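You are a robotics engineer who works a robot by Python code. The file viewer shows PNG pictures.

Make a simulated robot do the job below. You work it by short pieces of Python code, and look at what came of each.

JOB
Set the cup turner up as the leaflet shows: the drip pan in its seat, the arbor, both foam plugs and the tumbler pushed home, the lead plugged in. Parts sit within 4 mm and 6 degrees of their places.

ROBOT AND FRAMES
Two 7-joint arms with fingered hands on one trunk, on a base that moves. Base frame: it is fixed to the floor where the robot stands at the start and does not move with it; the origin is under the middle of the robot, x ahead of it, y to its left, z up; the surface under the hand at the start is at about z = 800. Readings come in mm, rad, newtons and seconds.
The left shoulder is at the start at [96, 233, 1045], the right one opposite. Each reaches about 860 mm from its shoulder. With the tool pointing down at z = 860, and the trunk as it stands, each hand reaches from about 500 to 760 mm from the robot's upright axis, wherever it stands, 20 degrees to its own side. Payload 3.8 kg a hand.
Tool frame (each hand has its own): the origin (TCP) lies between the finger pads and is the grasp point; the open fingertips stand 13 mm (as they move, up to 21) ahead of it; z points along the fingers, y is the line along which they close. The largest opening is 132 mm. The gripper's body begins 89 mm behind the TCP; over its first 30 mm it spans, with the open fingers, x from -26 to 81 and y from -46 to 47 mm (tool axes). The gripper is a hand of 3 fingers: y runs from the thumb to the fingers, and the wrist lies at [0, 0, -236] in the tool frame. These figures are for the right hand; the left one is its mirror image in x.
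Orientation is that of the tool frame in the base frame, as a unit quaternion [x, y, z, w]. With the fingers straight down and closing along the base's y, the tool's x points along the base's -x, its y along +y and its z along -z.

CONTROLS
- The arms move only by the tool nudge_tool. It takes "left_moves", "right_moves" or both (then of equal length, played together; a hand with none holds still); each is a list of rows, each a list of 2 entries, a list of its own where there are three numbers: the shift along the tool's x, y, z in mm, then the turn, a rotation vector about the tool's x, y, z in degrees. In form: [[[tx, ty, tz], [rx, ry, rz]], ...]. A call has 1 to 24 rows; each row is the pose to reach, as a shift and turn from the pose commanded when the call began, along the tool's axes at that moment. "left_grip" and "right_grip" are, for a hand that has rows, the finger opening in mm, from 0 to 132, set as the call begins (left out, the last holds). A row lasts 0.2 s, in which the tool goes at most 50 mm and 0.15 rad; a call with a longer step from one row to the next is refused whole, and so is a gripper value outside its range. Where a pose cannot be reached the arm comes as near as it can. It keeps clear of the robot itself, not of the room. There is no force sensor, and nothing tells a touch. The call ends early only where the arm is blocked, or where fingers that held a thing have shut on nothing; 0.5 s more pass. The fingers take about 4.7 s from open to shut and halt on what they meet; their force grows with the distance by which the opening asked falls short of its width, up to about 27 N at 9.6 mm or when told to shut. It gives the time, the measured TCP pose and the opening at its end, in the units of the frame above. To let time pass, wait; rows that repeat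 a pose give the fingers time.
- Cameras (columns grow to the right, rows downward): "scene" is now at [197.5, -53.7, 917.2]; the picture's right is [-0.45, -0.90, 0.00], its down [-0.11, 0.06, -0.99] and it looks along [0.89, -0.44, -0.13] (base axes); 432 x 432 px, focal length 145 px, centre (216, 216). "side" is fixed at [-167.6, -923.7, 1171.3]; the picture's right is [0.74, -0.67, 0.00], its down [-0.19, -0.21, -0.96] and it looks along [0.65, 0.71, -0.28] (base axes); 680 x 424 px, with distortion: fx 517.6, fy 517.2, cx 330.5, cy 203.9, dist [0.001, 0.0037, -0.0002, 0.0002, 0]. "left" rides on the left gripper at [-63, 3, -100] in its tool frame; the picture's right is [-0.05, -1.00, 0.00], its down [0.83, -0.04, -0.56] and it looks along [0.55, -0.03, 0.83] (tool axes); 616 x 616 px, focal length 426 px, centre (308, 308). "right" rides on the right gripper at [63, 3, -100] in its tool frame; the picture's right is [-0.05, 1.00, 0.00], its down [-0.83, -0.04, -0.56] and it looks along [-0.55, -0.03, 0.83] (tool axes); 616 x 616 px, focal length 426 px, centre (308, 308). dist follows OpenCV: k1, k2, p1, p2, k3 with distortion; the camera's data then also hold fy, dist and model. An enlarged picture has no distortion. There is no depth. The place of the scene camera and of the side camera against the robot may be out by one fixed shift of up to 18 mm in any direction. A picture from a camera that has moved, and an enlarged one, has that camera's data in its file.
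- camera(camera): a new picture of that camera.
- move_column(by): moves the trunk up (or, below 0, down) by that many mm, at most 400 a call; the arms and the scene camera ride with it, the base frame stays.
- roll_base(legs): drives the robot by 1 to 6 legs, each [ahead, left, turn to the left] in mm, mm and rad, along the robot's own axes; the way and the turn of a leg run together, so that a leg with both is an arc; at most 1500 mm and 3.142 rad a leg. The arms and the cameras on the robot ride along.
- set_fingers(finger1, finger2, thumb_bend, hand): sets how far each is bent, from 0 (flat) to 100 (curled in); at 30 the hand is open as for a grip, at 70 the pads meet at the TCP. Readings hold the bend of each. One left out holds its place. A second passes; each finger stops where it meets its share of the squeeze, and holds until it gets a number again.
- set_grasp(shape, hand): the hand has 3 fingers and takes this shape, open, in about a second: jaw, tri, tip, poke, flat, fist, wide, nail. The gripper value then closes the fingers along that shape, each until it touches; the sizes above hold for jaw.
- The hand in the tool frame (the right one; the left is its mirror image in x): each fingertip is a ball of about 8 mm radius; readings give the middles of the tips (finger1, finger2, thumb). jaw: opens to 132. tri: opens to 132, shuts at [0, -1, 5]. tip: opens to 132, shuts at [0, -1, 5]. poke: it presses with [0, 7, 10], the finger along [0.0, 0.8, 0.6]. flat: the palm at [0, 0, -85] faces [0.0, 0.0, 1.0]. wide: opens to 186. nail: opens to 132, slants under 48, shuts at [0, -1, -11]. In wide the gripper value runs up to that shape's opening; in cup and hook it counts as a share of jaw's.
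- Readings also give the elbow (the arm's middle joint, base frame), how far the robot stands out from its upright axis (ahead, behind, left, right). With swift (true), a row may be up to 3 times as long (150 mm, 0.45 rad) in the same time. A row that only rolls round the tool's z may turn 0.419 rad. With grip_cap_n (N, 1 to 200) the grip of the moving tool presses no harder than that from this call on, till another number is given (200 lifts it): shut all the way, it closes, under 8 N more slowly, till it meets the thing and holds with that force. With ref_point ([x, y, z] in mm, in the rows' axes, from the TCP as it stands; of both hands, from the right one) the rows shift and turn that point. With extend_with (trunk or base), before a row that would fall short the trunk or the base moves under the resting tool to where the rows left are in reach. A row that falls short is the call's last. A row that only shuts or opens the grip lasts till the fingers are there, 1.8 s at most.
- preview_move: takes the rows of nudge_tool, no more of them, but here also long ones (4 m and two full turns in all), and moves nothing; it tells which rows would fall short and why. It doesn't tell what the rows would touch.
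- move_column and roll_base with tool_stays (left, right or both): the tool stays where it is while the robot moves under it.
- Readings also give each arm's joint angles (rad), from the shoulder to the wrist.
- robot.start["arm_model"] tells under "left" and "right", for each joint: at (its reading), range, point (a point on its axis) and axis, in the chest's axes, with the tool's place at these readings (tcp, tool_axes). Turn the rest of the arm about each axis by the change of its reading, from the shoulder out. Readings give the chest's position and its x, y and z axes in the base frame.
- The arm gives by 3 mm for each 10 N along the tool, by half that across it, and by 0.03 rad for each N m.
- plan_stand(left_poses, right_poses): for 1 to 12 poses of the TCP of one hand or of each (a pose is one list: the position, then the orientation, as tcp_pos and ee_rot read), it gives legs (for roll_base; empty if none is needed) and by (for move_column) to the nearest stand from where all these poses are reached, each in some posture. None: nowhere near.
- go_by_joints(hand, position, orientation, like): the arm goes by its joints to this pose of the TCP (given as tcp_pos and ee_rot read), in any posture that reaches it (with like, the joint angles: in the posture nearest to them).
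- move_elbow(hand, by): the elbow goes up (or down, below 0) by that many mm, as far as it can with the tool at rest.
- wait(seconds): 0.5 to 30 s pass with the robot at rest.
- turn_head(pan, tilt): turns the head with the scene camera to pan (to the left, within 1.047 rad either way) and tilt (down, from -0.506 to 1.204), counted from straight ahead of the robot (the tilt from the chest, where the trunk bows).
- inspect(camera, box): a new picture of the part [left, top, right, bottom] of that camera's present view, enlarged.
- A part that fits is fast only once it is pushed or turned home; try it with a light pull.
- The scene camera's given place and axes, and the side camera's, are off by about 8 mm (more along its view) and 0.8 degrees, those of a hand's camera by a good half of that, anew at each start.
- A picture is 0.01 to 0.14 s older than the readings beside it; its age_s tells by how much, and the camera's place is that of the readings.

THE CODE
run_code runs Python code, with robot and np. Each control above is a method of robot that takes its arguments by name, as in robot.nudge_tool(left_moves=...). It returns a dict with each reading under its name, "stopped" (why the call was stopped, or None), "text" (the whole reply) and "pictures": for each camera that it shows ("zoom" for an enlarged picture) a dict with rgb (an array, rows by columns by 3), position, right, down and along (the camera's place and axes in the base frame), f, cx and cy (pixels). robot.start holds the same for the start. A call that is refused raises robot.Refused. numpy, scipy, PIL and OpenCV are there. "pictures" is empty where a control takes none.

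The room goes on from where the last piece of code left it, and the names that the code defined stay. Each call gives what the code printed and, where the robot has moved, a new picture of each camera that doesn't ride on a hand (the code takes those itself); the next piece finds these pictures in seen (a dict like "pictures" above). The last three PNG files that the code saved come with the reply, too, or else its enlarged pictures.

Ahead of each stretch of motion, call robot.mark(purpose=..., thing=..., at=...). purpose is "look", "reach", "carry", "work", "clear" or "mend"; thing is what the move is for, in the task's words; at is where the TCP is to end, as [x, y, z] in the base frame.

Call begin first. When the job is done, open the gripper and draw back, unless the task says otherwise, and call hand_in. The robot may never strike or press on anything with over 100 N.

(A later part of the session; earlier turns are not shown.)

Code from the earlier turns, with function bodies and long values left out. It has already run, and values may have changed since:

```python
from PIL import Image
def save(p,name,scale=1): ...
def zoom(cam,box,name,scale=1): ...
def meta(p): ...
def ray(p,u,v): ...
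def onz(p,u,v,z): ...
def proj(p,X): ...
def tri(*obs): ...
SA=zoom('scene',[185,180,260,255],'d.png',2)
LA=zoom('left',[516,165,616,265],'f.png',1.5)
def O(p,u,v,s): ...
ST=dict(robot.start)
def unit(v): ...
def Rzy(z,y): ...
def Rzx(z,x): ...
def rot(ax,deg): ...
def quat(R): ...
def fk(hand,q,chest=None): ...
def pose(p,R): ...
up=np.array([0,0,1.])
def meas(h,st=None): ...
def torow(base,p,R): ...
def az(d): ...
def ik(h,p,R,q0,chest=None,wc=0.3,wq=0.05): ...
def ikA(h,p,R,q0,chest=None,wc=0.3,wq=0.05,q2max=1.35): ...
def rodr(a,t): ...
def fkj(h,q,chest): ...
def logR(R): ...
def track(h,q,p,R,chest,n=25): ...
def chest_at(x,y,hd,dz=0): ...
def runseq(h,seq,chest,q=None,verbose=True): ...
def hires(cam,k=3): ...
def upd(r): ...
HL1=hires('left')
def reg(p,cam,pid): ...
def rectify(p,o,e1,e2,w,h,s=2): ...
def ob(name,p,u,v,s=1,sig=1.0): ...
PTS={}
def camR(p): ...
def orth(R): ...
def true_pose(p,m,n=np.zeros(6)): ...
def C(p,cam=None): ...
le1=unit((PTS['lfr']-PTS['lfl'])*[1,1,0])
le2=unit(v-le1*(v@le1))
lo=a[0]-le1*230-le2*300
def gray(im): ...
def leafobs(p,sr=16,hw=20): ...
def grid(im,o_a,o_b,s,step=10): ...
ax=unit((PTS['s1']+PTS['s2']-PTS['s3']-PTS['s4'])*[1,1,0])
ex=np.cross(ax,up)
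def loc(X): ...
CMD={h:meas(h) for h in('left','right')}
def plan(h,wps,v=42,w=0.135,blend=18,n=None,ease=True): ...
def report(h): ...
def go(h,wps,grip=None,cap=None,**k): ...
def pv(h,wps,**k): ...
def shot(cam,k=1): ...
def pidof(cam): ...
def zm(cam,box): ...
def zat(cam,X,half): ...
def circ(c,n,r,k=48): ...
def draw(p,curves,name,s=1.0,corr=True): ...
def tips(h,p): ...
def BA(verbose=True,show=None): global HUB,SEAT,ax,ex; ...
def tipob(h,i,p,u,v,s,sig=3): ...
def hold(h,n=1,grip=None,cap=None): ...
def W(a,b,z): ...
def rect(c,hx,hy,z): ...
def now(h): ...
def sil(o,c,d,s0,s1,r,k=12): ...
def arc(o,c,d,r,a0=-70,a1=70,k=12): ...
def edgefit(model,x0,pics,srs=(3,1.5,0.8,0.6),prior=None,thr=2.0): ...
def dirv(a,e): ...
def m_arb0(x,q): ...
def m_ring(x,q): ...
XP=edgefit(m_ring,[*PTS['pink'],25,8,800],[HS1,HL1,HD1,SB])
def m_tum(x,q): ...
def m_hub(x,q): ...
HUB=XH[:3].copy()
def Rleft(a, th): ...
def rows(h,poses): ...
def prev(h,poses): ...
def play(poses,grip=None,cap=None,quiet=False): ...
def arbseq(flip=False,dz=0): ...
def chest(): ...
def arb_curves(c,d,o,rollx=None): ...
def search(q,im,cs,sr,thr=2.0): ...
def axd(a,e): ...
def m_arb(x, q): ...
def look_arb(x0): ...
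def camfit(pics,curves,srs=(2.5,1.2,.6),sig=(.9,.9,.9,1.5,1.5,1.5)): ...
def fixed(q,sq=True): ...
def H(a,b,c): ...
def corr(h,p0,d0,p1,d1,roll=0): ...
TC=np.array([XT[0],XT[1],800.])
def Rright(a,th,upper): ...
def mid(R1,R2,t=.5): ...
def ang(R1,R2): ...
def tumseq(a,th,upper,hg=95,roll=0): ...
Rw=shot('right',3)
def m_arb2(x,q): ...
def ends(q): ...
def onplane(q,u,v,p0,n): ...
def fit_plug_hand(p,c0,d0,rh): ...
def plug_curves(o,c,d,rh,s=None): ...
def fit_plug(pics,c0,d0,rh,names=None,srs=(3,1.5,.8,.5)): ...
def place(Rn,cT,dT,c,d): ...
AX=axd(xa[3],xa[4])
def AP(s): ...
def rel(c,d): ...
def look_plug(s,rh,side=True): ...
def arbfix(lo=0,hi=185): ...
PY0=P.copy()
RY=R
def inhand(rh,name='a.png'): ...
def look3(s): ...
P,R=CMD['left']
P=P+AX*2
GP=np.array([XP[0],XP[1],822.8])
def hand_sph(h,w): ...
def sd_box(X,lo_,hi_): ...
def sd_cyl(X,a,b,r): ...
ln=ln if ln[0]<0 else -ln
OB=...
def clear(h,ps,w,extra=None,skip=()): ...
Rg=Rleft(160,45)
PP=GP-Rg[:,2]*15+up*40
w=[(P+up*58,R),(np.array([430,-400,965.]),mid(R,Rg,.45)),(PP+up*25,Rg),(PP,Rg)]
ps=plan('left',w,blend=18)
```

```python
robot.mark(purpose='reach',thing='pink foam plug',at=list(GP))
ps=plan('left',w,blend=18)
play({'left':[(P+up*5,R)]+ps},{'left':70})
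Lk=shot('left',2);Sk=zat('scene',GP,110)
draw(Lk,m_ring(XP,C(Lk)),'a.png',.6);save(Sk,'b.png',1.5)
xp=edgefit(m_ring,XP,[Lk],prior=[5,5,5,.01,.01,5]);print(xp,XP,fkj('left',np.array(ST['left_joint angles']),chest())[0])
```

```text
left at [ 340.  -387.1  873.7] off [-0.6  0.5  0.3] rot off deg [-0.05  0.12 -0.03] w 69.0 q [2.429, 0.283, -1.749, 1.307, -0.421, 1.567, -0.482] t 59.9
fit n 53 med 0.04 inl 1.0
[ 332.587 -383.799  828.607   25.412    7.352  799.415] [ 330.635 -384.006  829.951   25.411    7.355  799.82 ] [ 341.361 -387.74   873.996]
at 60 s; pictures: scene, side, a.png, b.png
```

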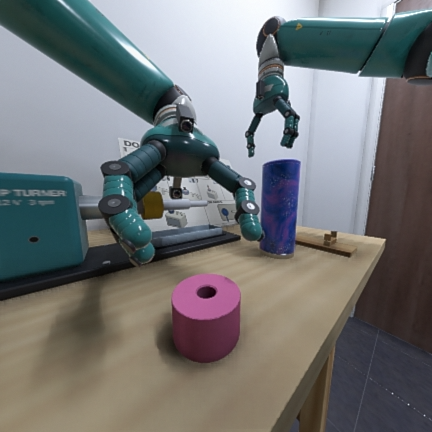

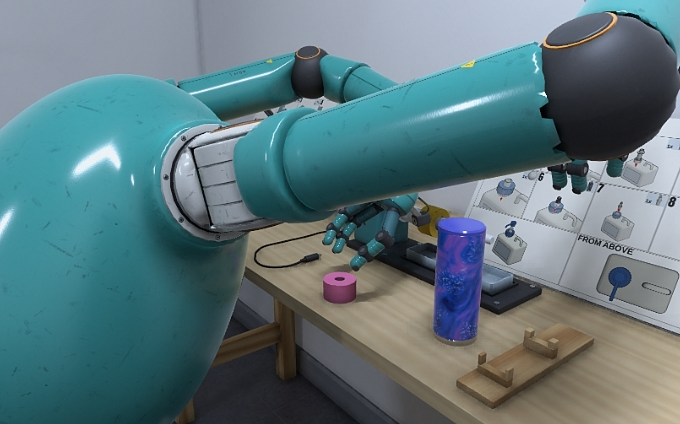

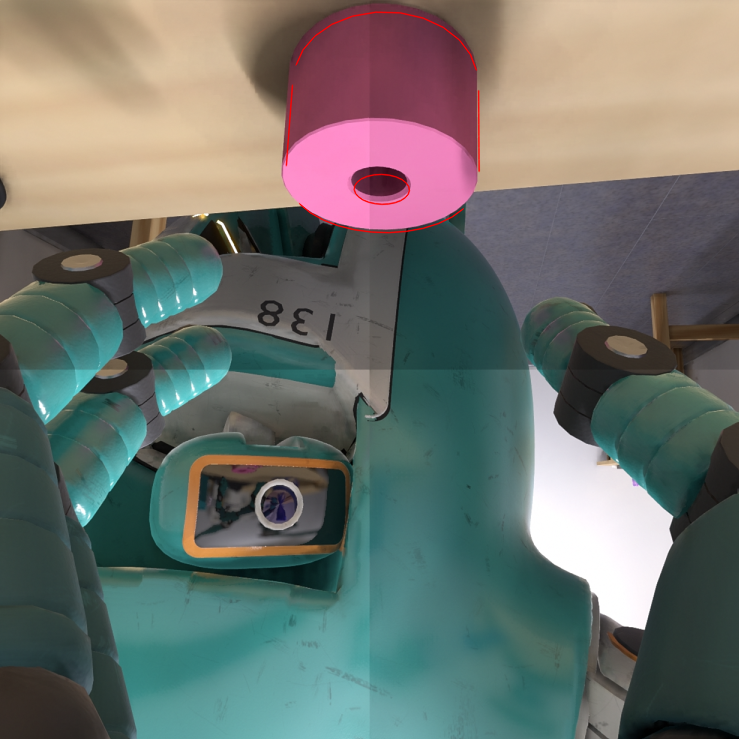

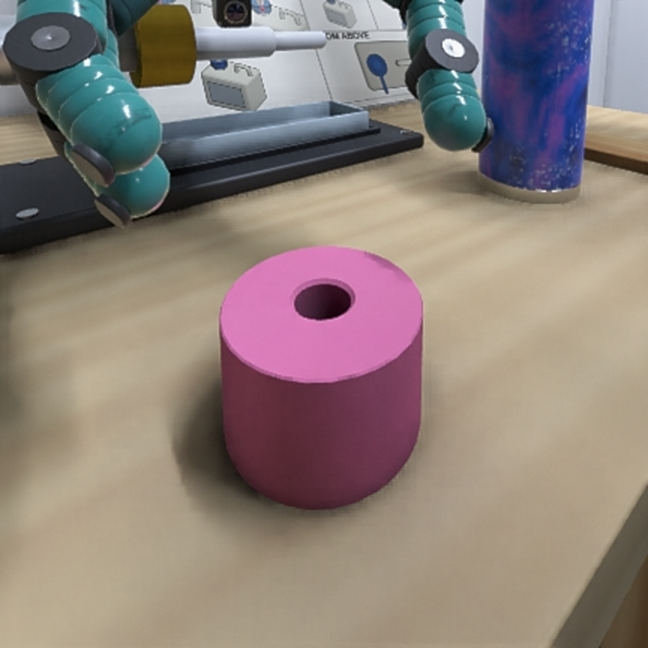

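```python
GP=np.array([XP[0]+0.6,XP[1],822.3])
robot.mark(purpose='reach',thing='pink foam plug',at=list(GP))
go('left',[(GP,Rg)],grip=64,v=26)
hold('left',1,grip=0,cap=200)
print(ST['left_fingertips'])
cT=np.array([-5.,1.5,4.5]);dT=Rg.T@up
cT,dT=inhand(7.35)
save(zat('scene',GP,90),'b.png',1.5)
```

```text
left at [ 330.6 -383.5  821. ] off [-0.6  0.5 -1.3] rot off deg [-0.09 -0.08 -0.04] w 63.2 q [2.37, 0.251, -1.805, 1.34, -0.457, 1.471, -0.51] t 60.8
left at [ 330.9 -383.6  821.5] off [-0.3  0.4 -0.8] rot off deg [-0.09 -0.08 -0.04] w 41.9 q [2.37, 0.251, -1.805, 1.34, -0.459, 1.47, -0.51] t 62.5
[[-12.0, 29.8, 5.2], [11.2, 28.0, 4.7], [-0.1, -29.1, 4.0]]
fit n 66 med 0.09 inl 0.83
in hand [-6.301  1.223  3.464] [ 0.692  0.011 -0.722]
at 63 s; pictures: scene, side, a.png, b.png
```

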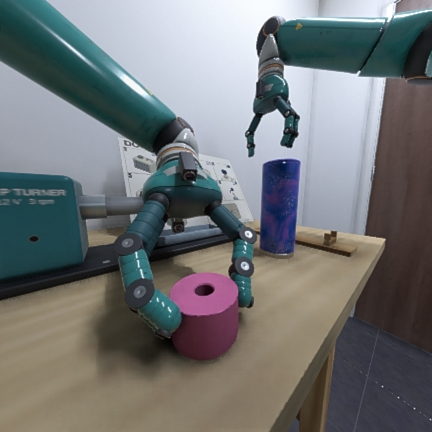

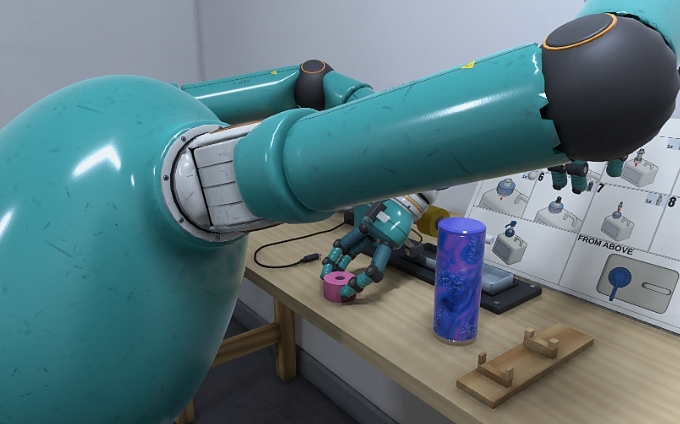

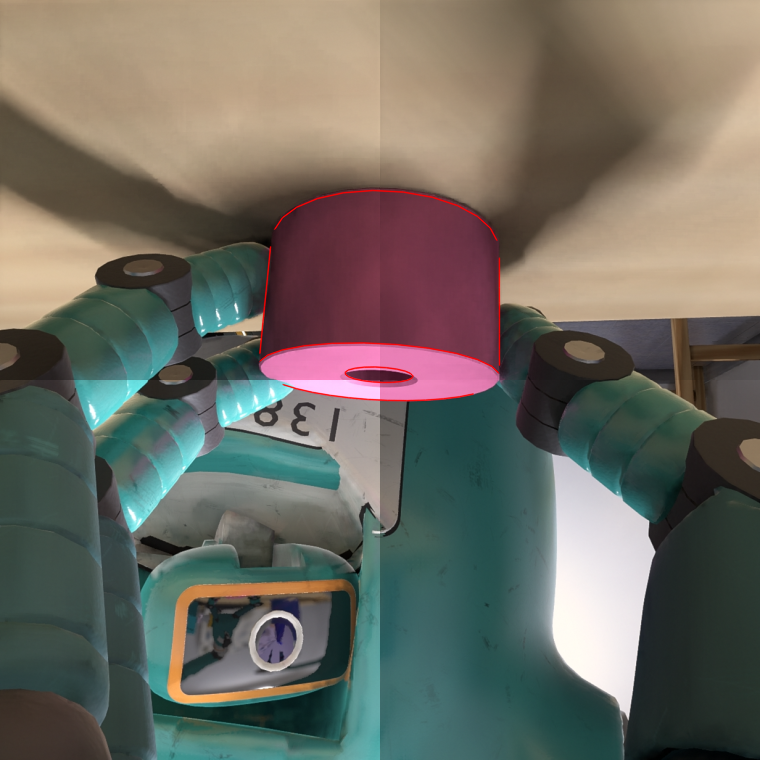

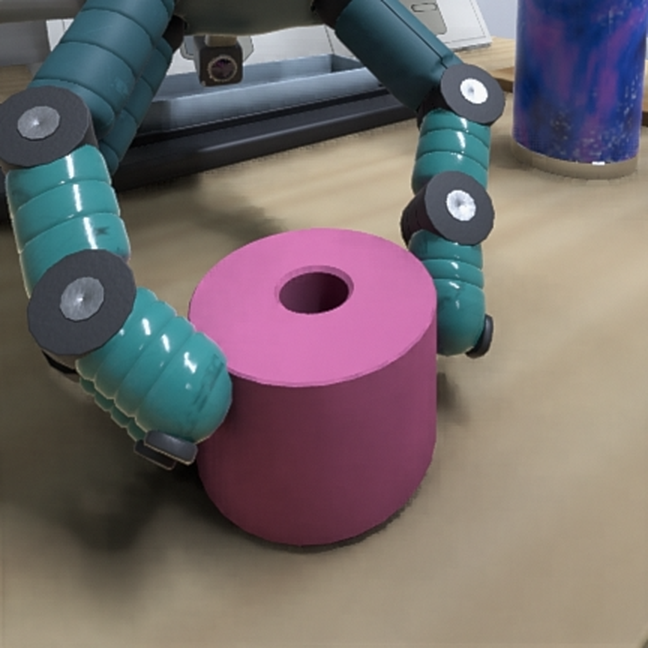

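```python
cY=np.array([-6.42,1.5,3.22]);dY=unit([0.705,0.008,-0.709]);print(PY0+RY@cY-AP(157),RY@dY-AX)
Pt,Rt=place(RY,cT,dT,AP(207)+(PY0+RY@cY-AP(157)),RY@dY);print(loc(Pt))
w=[(GP+[8,-3,70],Rg),(np.array([440,-470,965.]),mid(Rg,Rt,.55)),(Pt-AX*14+up*48,Rt),(Pt-AX*9,Rt),(Pt,Rt)]
ps=plan('left',w,blend=12);clear('left',ps,44,([cT],[30]));pv('left',w,blend=12)
robot.mark(purpose='carry',thing='pink foam plug',at=list(Pt))
play({'left':ps})
c,d=look_plug(206.5,7.35)
```

```text
[-0.477 -1.077  3.191] [-0.019  0.001 -0.012]
[  -1.397 -201.327    1.225]
{'table': (10, 0), 'motor': (83, 0), 'plate': (47, 18), 'pan': (29, 18), 'arbor': (-7, 18), 'yel': (16, 18), 'tumb': (53, 12), 'leaf': (67, 18)}
19 rows every row is in reach
left at [ 513.3 -546.4  886.4] off [ 1.1 -1.2 -0.1] rot off deg [-0.12  0.   -0.01] w 41.6 q [2.267, 0.524, -1.557, 1.529, -1.333, 0.553, -1.611] t 66.8
cam left@66.8 [-0.1 -0.6 -0.5 -0.4 -0.2  0.8] n 40 med 0.08
cam right@66.8 [ 0.3  0.5  0.3  1.2  0.5 -0.7] n 94 med 0.1
cam scene@66.8 [ 1.   0.1 -0.3 -1.5 -0.1  0.6] n 187 med 0.18
fit n 257 med 0.21 inl 0.72
middle at s=208.6  off ex 0.75 z 1.72  yaw -0.33 pitch 0.01
at 67 s; pictures: scene, side, a.png, b.png, c.png
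```

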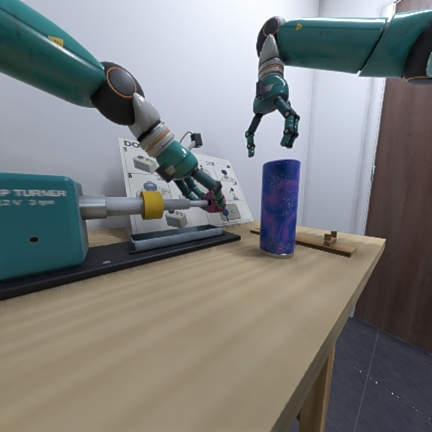

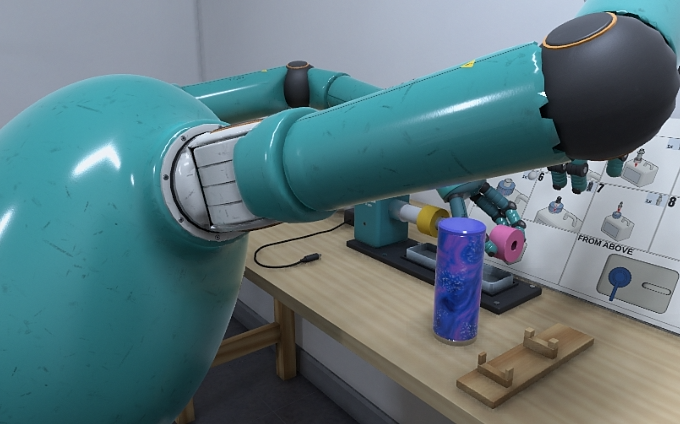

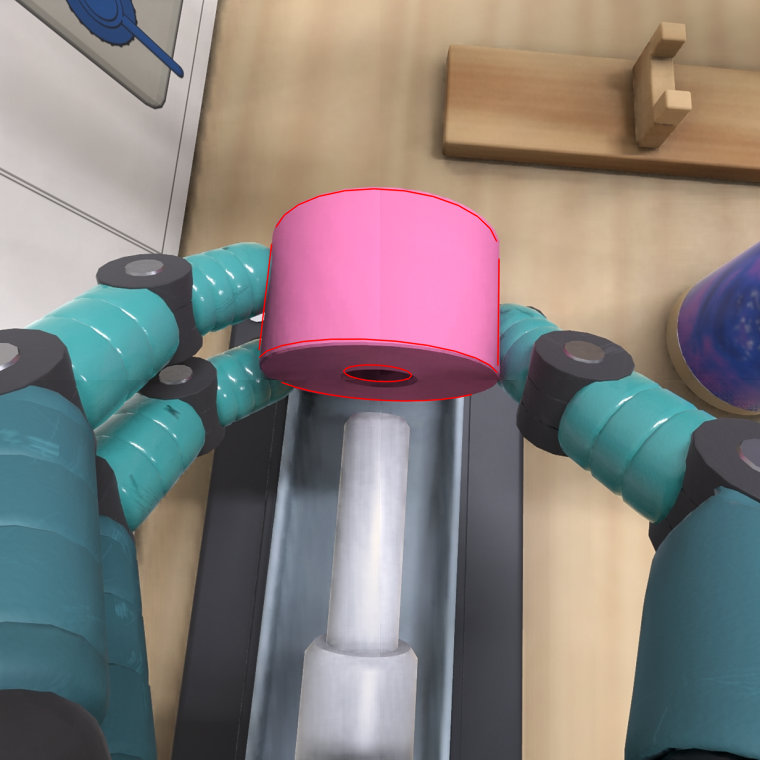

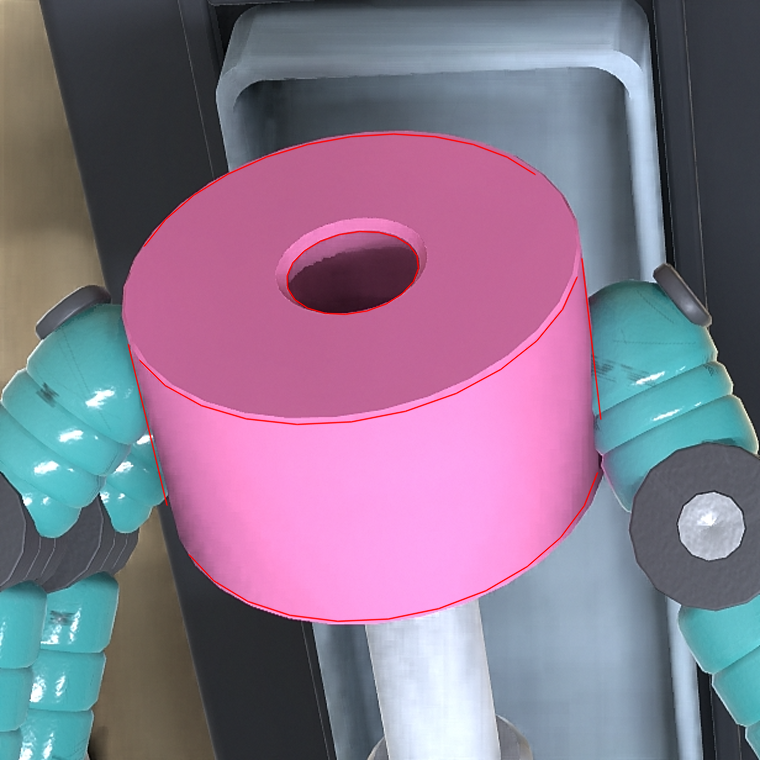

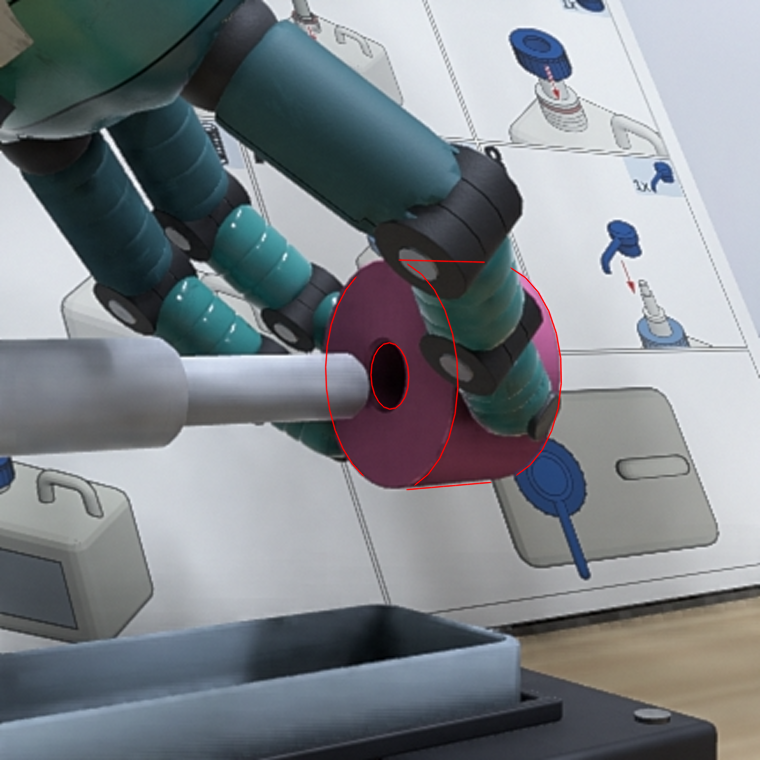

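```python
P,R=CMD['left'];P=P-up*1.4-ex*0.65
robot.mark(purpose='work',thing='pink foam plug',at=list(P+AX*56))
play({'left':[(P+AX*3,R),(P+AX*7.5,R)]})
c,d=look_plug(202,7.35)
```

```text
left at [ 512.8 -538.3  884.2] off [ 0.6 -0.6 -0.9] rot off deg [-0.04 -0.08  0.02] w 41.6 q [2.264, 0.546, -1.56, 1.559, -1.342, 0.548, -1.602] t 67.7
cam left@67.7 [ 0.2 -1.6 -0.5 -1.  -0.1  0.4] n 43 med 0.09
cam right@67.7 [ 0.3  0.3  0.5  1.5  0.5 -0.5] n 101 med 0.15
cam scene@67.7 [ 0.9  0.1 -0.2 -1.7 -0.   0.6] n 189 med 0.14
fit n 246 med 0.16 inl 0.79
middle at s=201.0  off ex 0.25 z 0.57  yaw -0.34 pitch -0.80
at 68 s; pictures: scene, side, a.png, b.png, c.png
```

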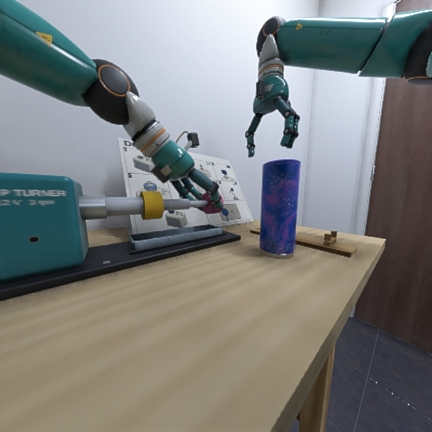

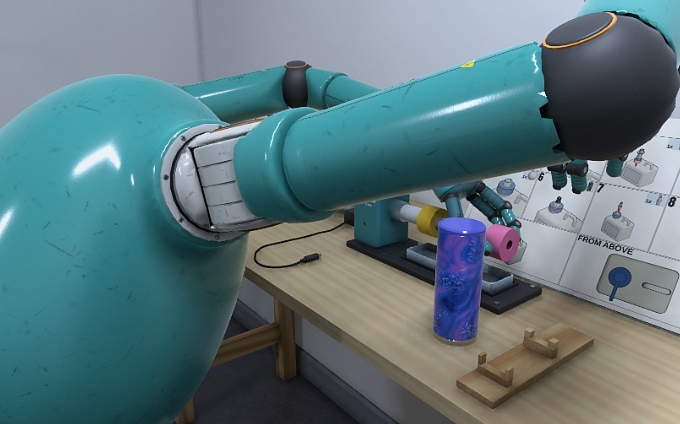

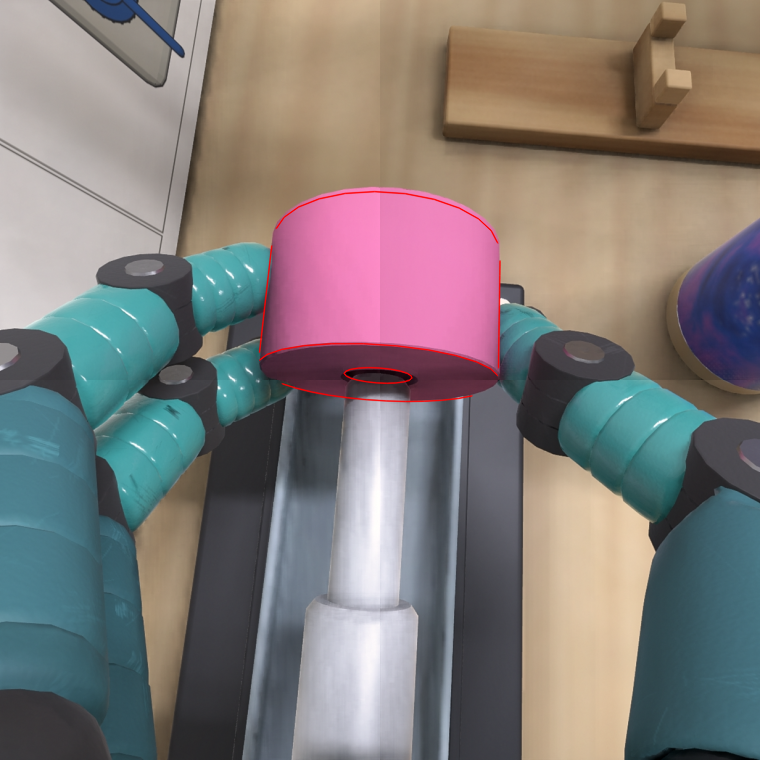

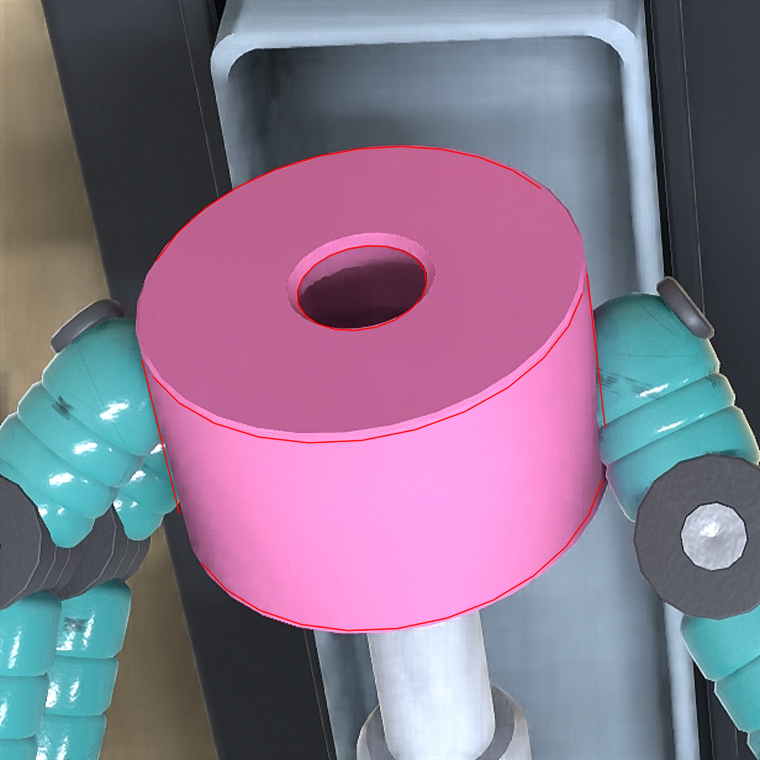

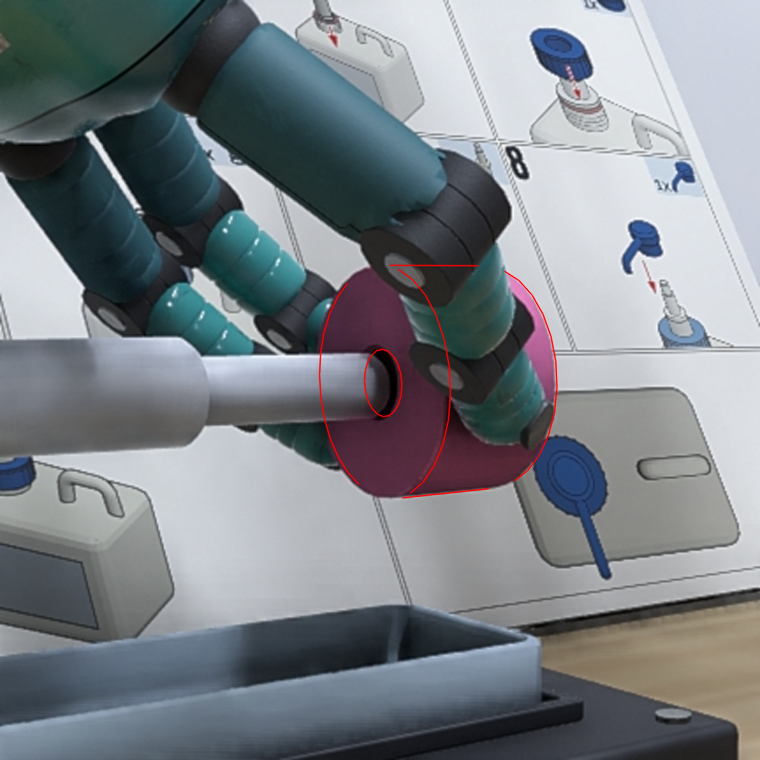

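```python
P,R=CMD['left'];P=P-up*0.35-ex*0.1
robot.mark(purpose='work',thing='pink foam plug',at=list(P+AX*50.5))
play({'left':[(P+AX*s,R) for s in(3,8,18,30,40,45,48,50.5)]})
c,d=look_plug(153.5,7.35,side=False)
K1=look3(153)
```

```text
left at [ 517.4 -492.8  883.8] off [ 0.9 -5.4 -0.8] rot off deg [-0.3  -0.17 -0.02] w 41.7 q [2.241, 0.691, -1.564, 1.709, -1.368, 0.532, -1.599] t 69.5
cam left@69.5 [-0.  -0.6 -0.4 -0.3  0.8 -0.6] n 34 med 0.1
cam right@69.5 [-0.4  0.2  0.1  0.6  0.3  0.8] n 101 med 0.19
cam scene@69.5 [ 1.1 -0.  -0.2 -0.6 -0.   0.7] n 139 med 0.16
fit n 154 med 0.21 inl 0.69
middle at s=155.6  off ex -0.03 z -0.00  yaw -1.20 pitch 2.22
at 69 s; pictures: scene, side, a.png, b.png, c.png
```

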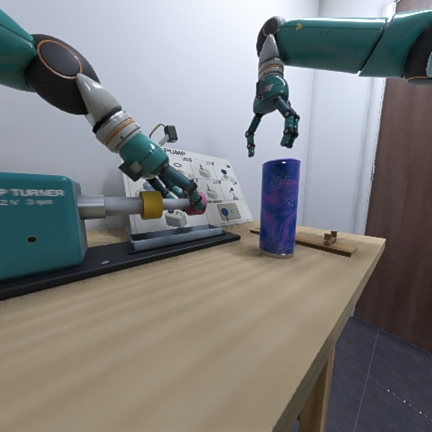

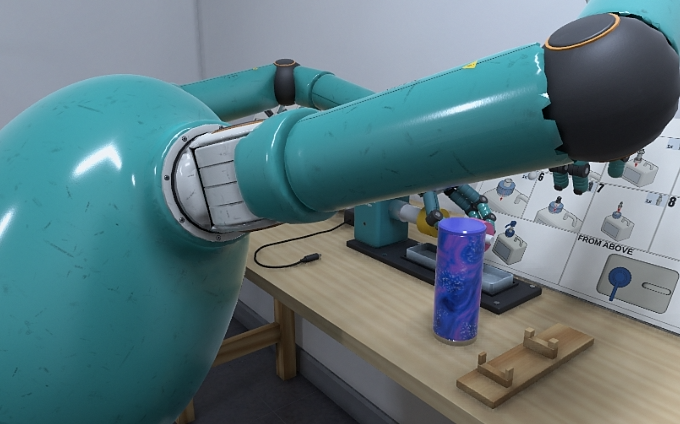

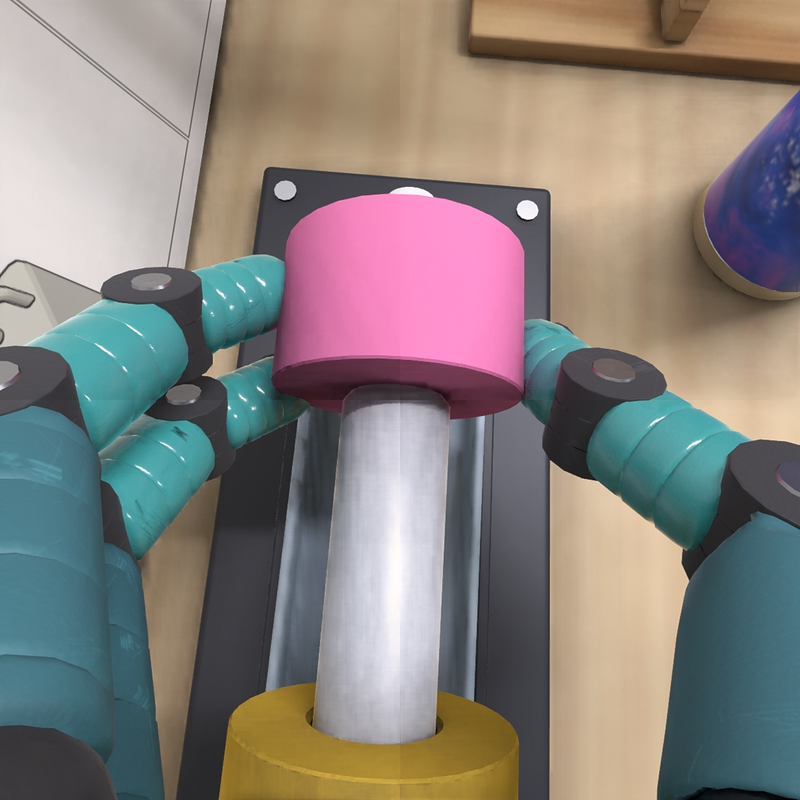

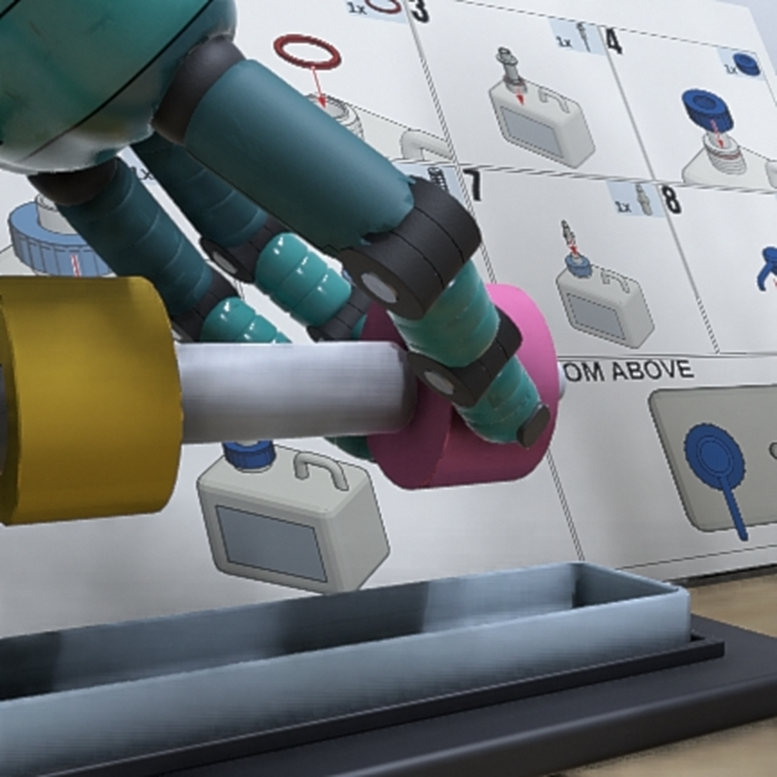

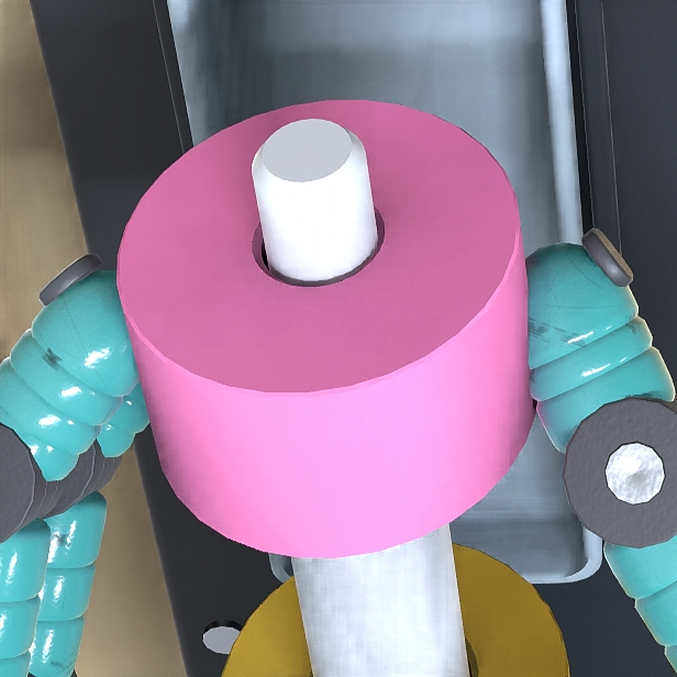

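```python
def m_step(x,q):
    o=q['position'];return [circ(AP(x[0]),AX,x[1],24),circ(AP(x[2]),AX,x[3],24)]
print(edgefit(m_step,[139.5,9.5,185,5.5],[Rw],srs=(1,.6,.4)))
P,R=CMD['left']
robot.mark(purpose='work',thing='pink foam plug',at=list(P-AX*9))
play({'left':[(P-AX*s,R) for s in(2.5,4.5,6.5,9)]},{'left':0},cap=3)
c,d=look_plug(155.5,7.35,side=False)
K2=look3(153)
```

```text
fit n 45 med 0.05 inl 0.96
[140.679   9.748 185.321   5.496]
left at [ 518.5 -492.9  884.2] off [ 2.7  3.5 -0.4] rot off deg [ 0.06 -0.12  0.12] w 42.5 q [2.243, 0.679, -1.562, 1.696, -1.368, 0.541, -1.595] t 70.6
cam left@70.6 [-0.4 -1.6  0.3 -1.   1.6 -1.2] n 34 med 0.07
cam right@70.6 [-1.1  0.1  0.8  1.5  1.4 -0.1] n 101 med 0.16
cam scene@70.6 [ 1.4  0.1 -0.2 -0.8 -0.1  0.5] n 142 med 0.14
fit n 157 med 0.13 inl 0.79
middle at s=156.3  off ex -0.36 z -0.21  yaw 0.03 pitch 1.15
at 71 s; pictures: scene, side, a.png, b.png, c.png
```

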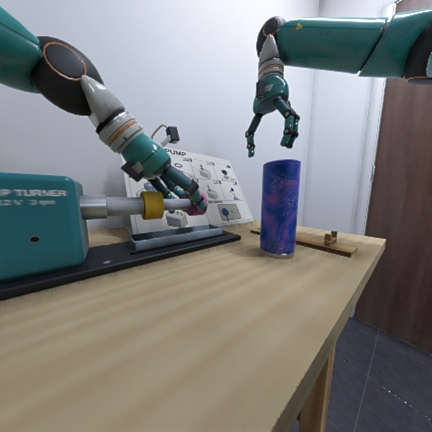

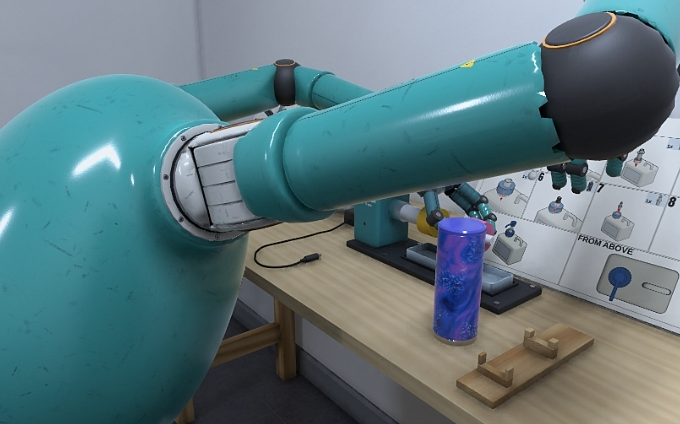

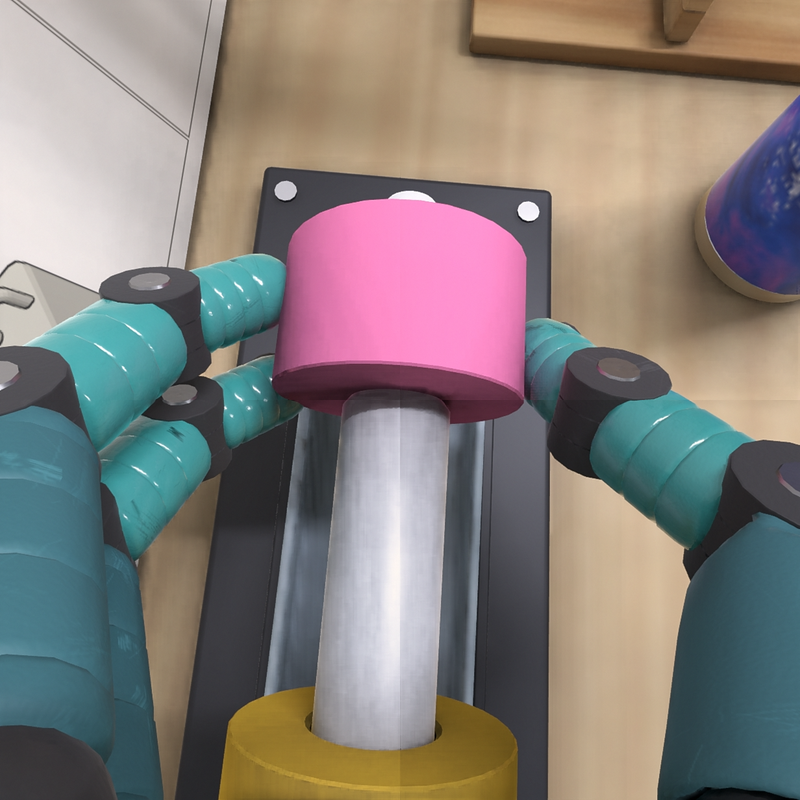

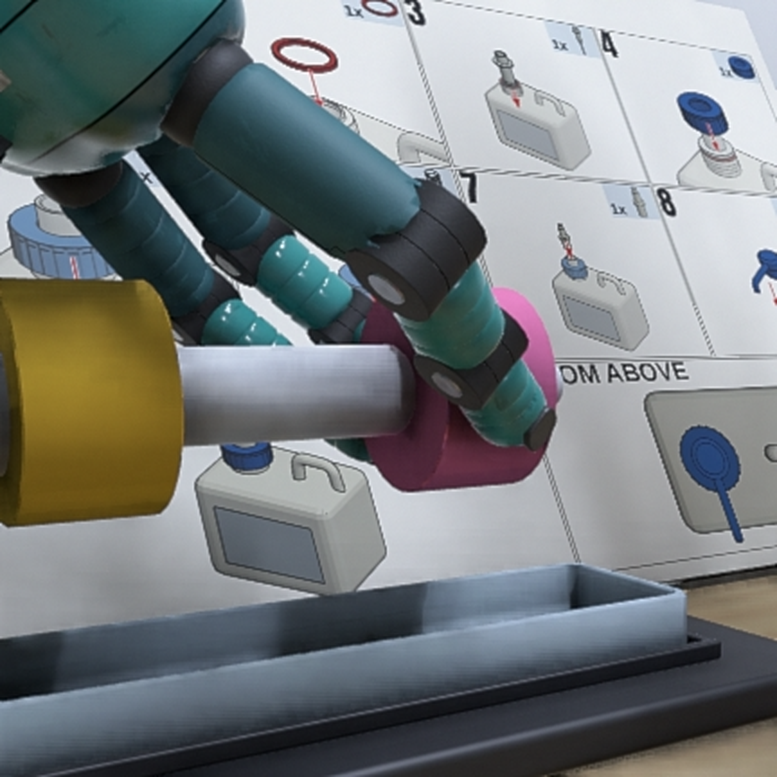

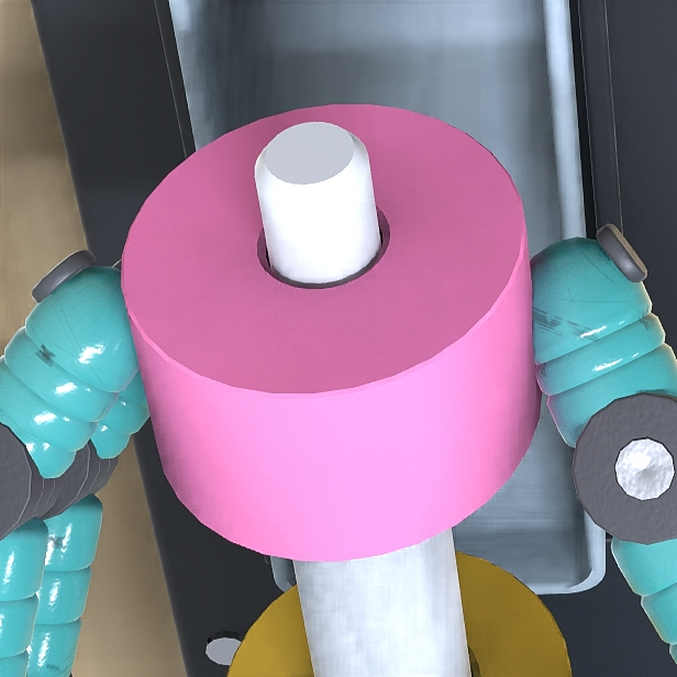

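```python
RL=zat('right',PTS['ptip']-[22,0,0],40);DL=zat('side',PTS['ptip']-[22,0,0],14)
def m_lead0(x,q):
    o=q['position'];d=-dirv(x[3],x[4]);t=x[:3];rp,rb,lp,lb=x[5:]
    cs=sil(o,t,d,lp+1.5,lp+lb-1.5,rb,10)
    if q['cam']!='scene': cs+=sil(o,t,d,2,lp-4,rp,5)+[arc(o,t+d*lp,d,rb,-50,50,6),arc(o,t+d*(lp+lb),d,rb,-50,50,6),arc(o,t,d,1.6,130,230,4) if q['cam']=='left' else arc(o,t,d,1.6,-50,50,4)]
    return cs
XL=edgefit(m_lead0,[*PTS['ptip'],-5,0,2.75,6,10,26],[LA,RL,DL,SA,HL1],srs=(2.5,1.5,.8,.5));print(XL)
im=np.hstack([draw(LA,m_lead0(XL,C(LA)),None),draw(RL,m_lead0(XL,C(RL)),None)]);Image.fromarray(im).save('a.png')
JK=PTS['jack'].copy();print(JK,loc(JK))
SJ=zat('scene',JK,20);DJ=zat('side',JK,10);Image.fromarray(np.hstack([SJ['rgb'][:420],DJ['rgb'][:420]]).astype(np.uint8)).save('b.png')
P,R=CMD['left'];LD=az(XL[3]);GL=XL[:3]-LD*(XL[7]+17)+up*7
for name,sg in(('cam far',-1),('cam near',1)):
  for lean in (0,10,20,30):
    Rl=rot(np.cross(-up,LD),lean)@Rzx(-up,LD*sg);Rj=rot(np.cross(-up,ex),lean)@Rzx(-up,ex*sg)
    print(name,lean,prev('left',[(P+up*70,R),(np.array([460,-250,1000.]),mid(R,Rl,.6)),(GL+up*80,Rl),(GL,Rl),(JK-ex*45,Rj),(JK-ex*17,Rj)]).split('\n')[0][:170])
```

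```text
fit n 201 med 0.06 inl 0.94
[ 412.134 -247.237  806.11    -4.444    0.108    2.756    6.185    9.155
   25.869]
[ 495.45  -277.26   855.048] [-42.286  64.038 -30.208]
cam far 0 every row is in reach
cam far 10 every row is in reach
cam far 20 every row is in reach
cam far 30 left hand would fall short: row 3, 4, 5 (row 3: joint 4, 6 at its end (1 is at the shoulder); short by 102.0 mm and 0.489 rad; another posture of the arm reaches the last
cam near 0 every row is in reach
cam near 10 every row is in reach
cam near 20 every row is in reach
cam near 30 left hand would fall short: row 3, 4 (row 3: joint 4, 6 at its end (1 is at the shoulder); short by 10.0 mm and 0.07 rad; another posture of the arm reaches the last pose
at 71 s; pictures: scene, side, a.png, b.png
```

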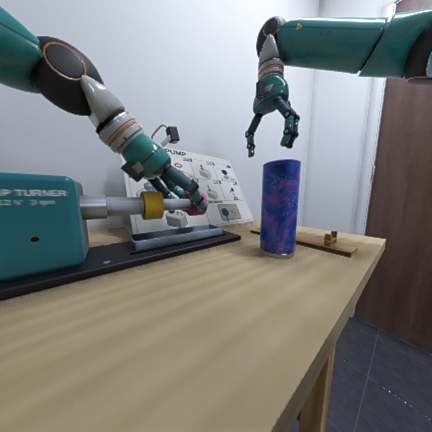

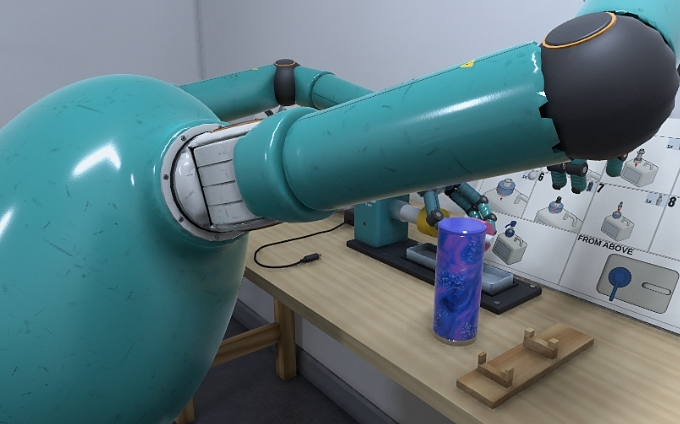

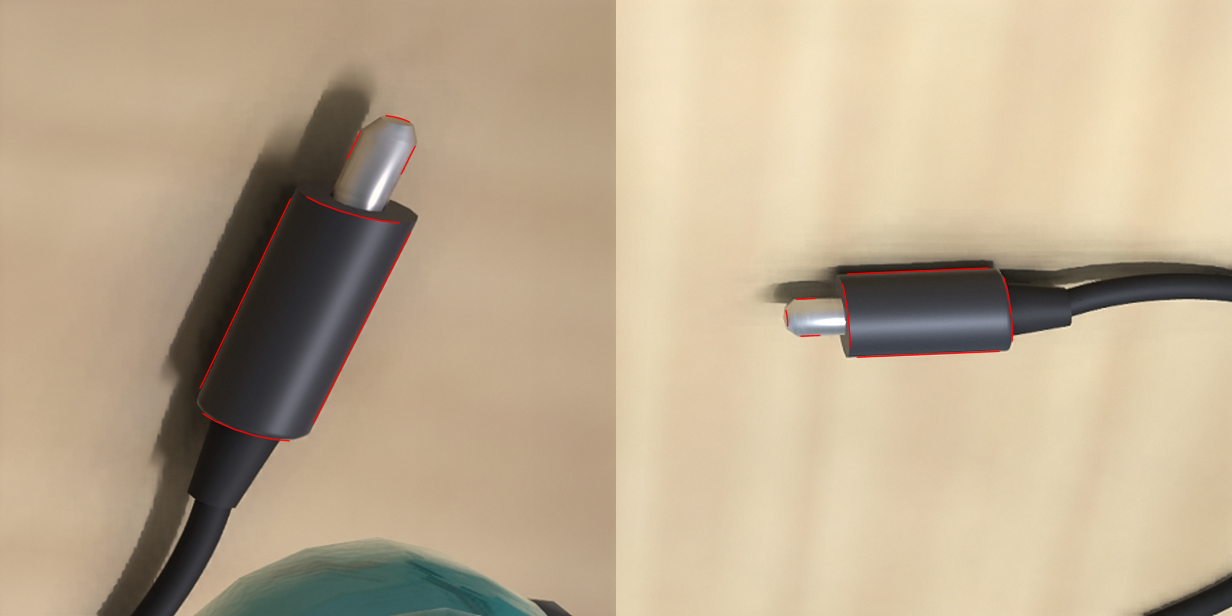

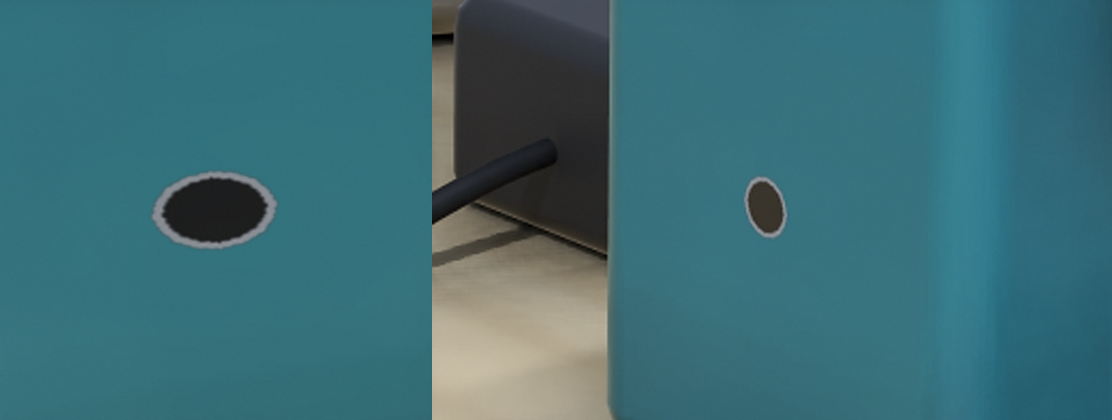

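```python
P,R=CMD['left'];P=P+AX*2.5
Rl0=Rzx(-up,az(15));LW=np.array([455,-125,960.])
robot.mark(purpose='clear',thing='pink foam plug',at=list(LW))
OB['pink']=lambda X:sd_cyl(X,AP(141),AP(171),25.5)
old=CMD['left'];CMD['left']=(P+up*5,R)
ps=plan('left',[(P+up*62,R),(np.array([485,-330,985.]),mid(R,Rl0,.5)),(LW,Rl0)],blend=20);CMD['left']=old
clear('left',ps,62);print(prev('left',ps).split('\n')[0])
play({'left':[(P,R),(P,R),(P+up*5,R)]+ps},{'left':66},cap=200)
Rw2=shot('right',3);Sw2=zat('scene',W(0,-90,880),75);Dw2=zat('side',W(0,-100,880),50)
save(Rw2,'a.png',.45);save(Sw2,'b.png',2)
```

```text
{'table': (93, 0), 'motor': (34, 10), 'plate': (81, 0), 'pan': (63, 0), 'arbor': (20, 0), 'yel': (35, 0), 'tumb': (98, 0), 'leaf': (75, 0), 'pink': (6, 0)}
every row is in reach
left at [ 454.2 -125.9  958.3] off [-0.8 -0.9 -1.7] rot off deg [-0.13  0.1   0.06] w 65.8 q [2.381, 1.372, -1.306, 2.251, -1.068, 1.616, -2.875] t 74.5
at 74 s; pictures: scene, side, a.png, b.png
```

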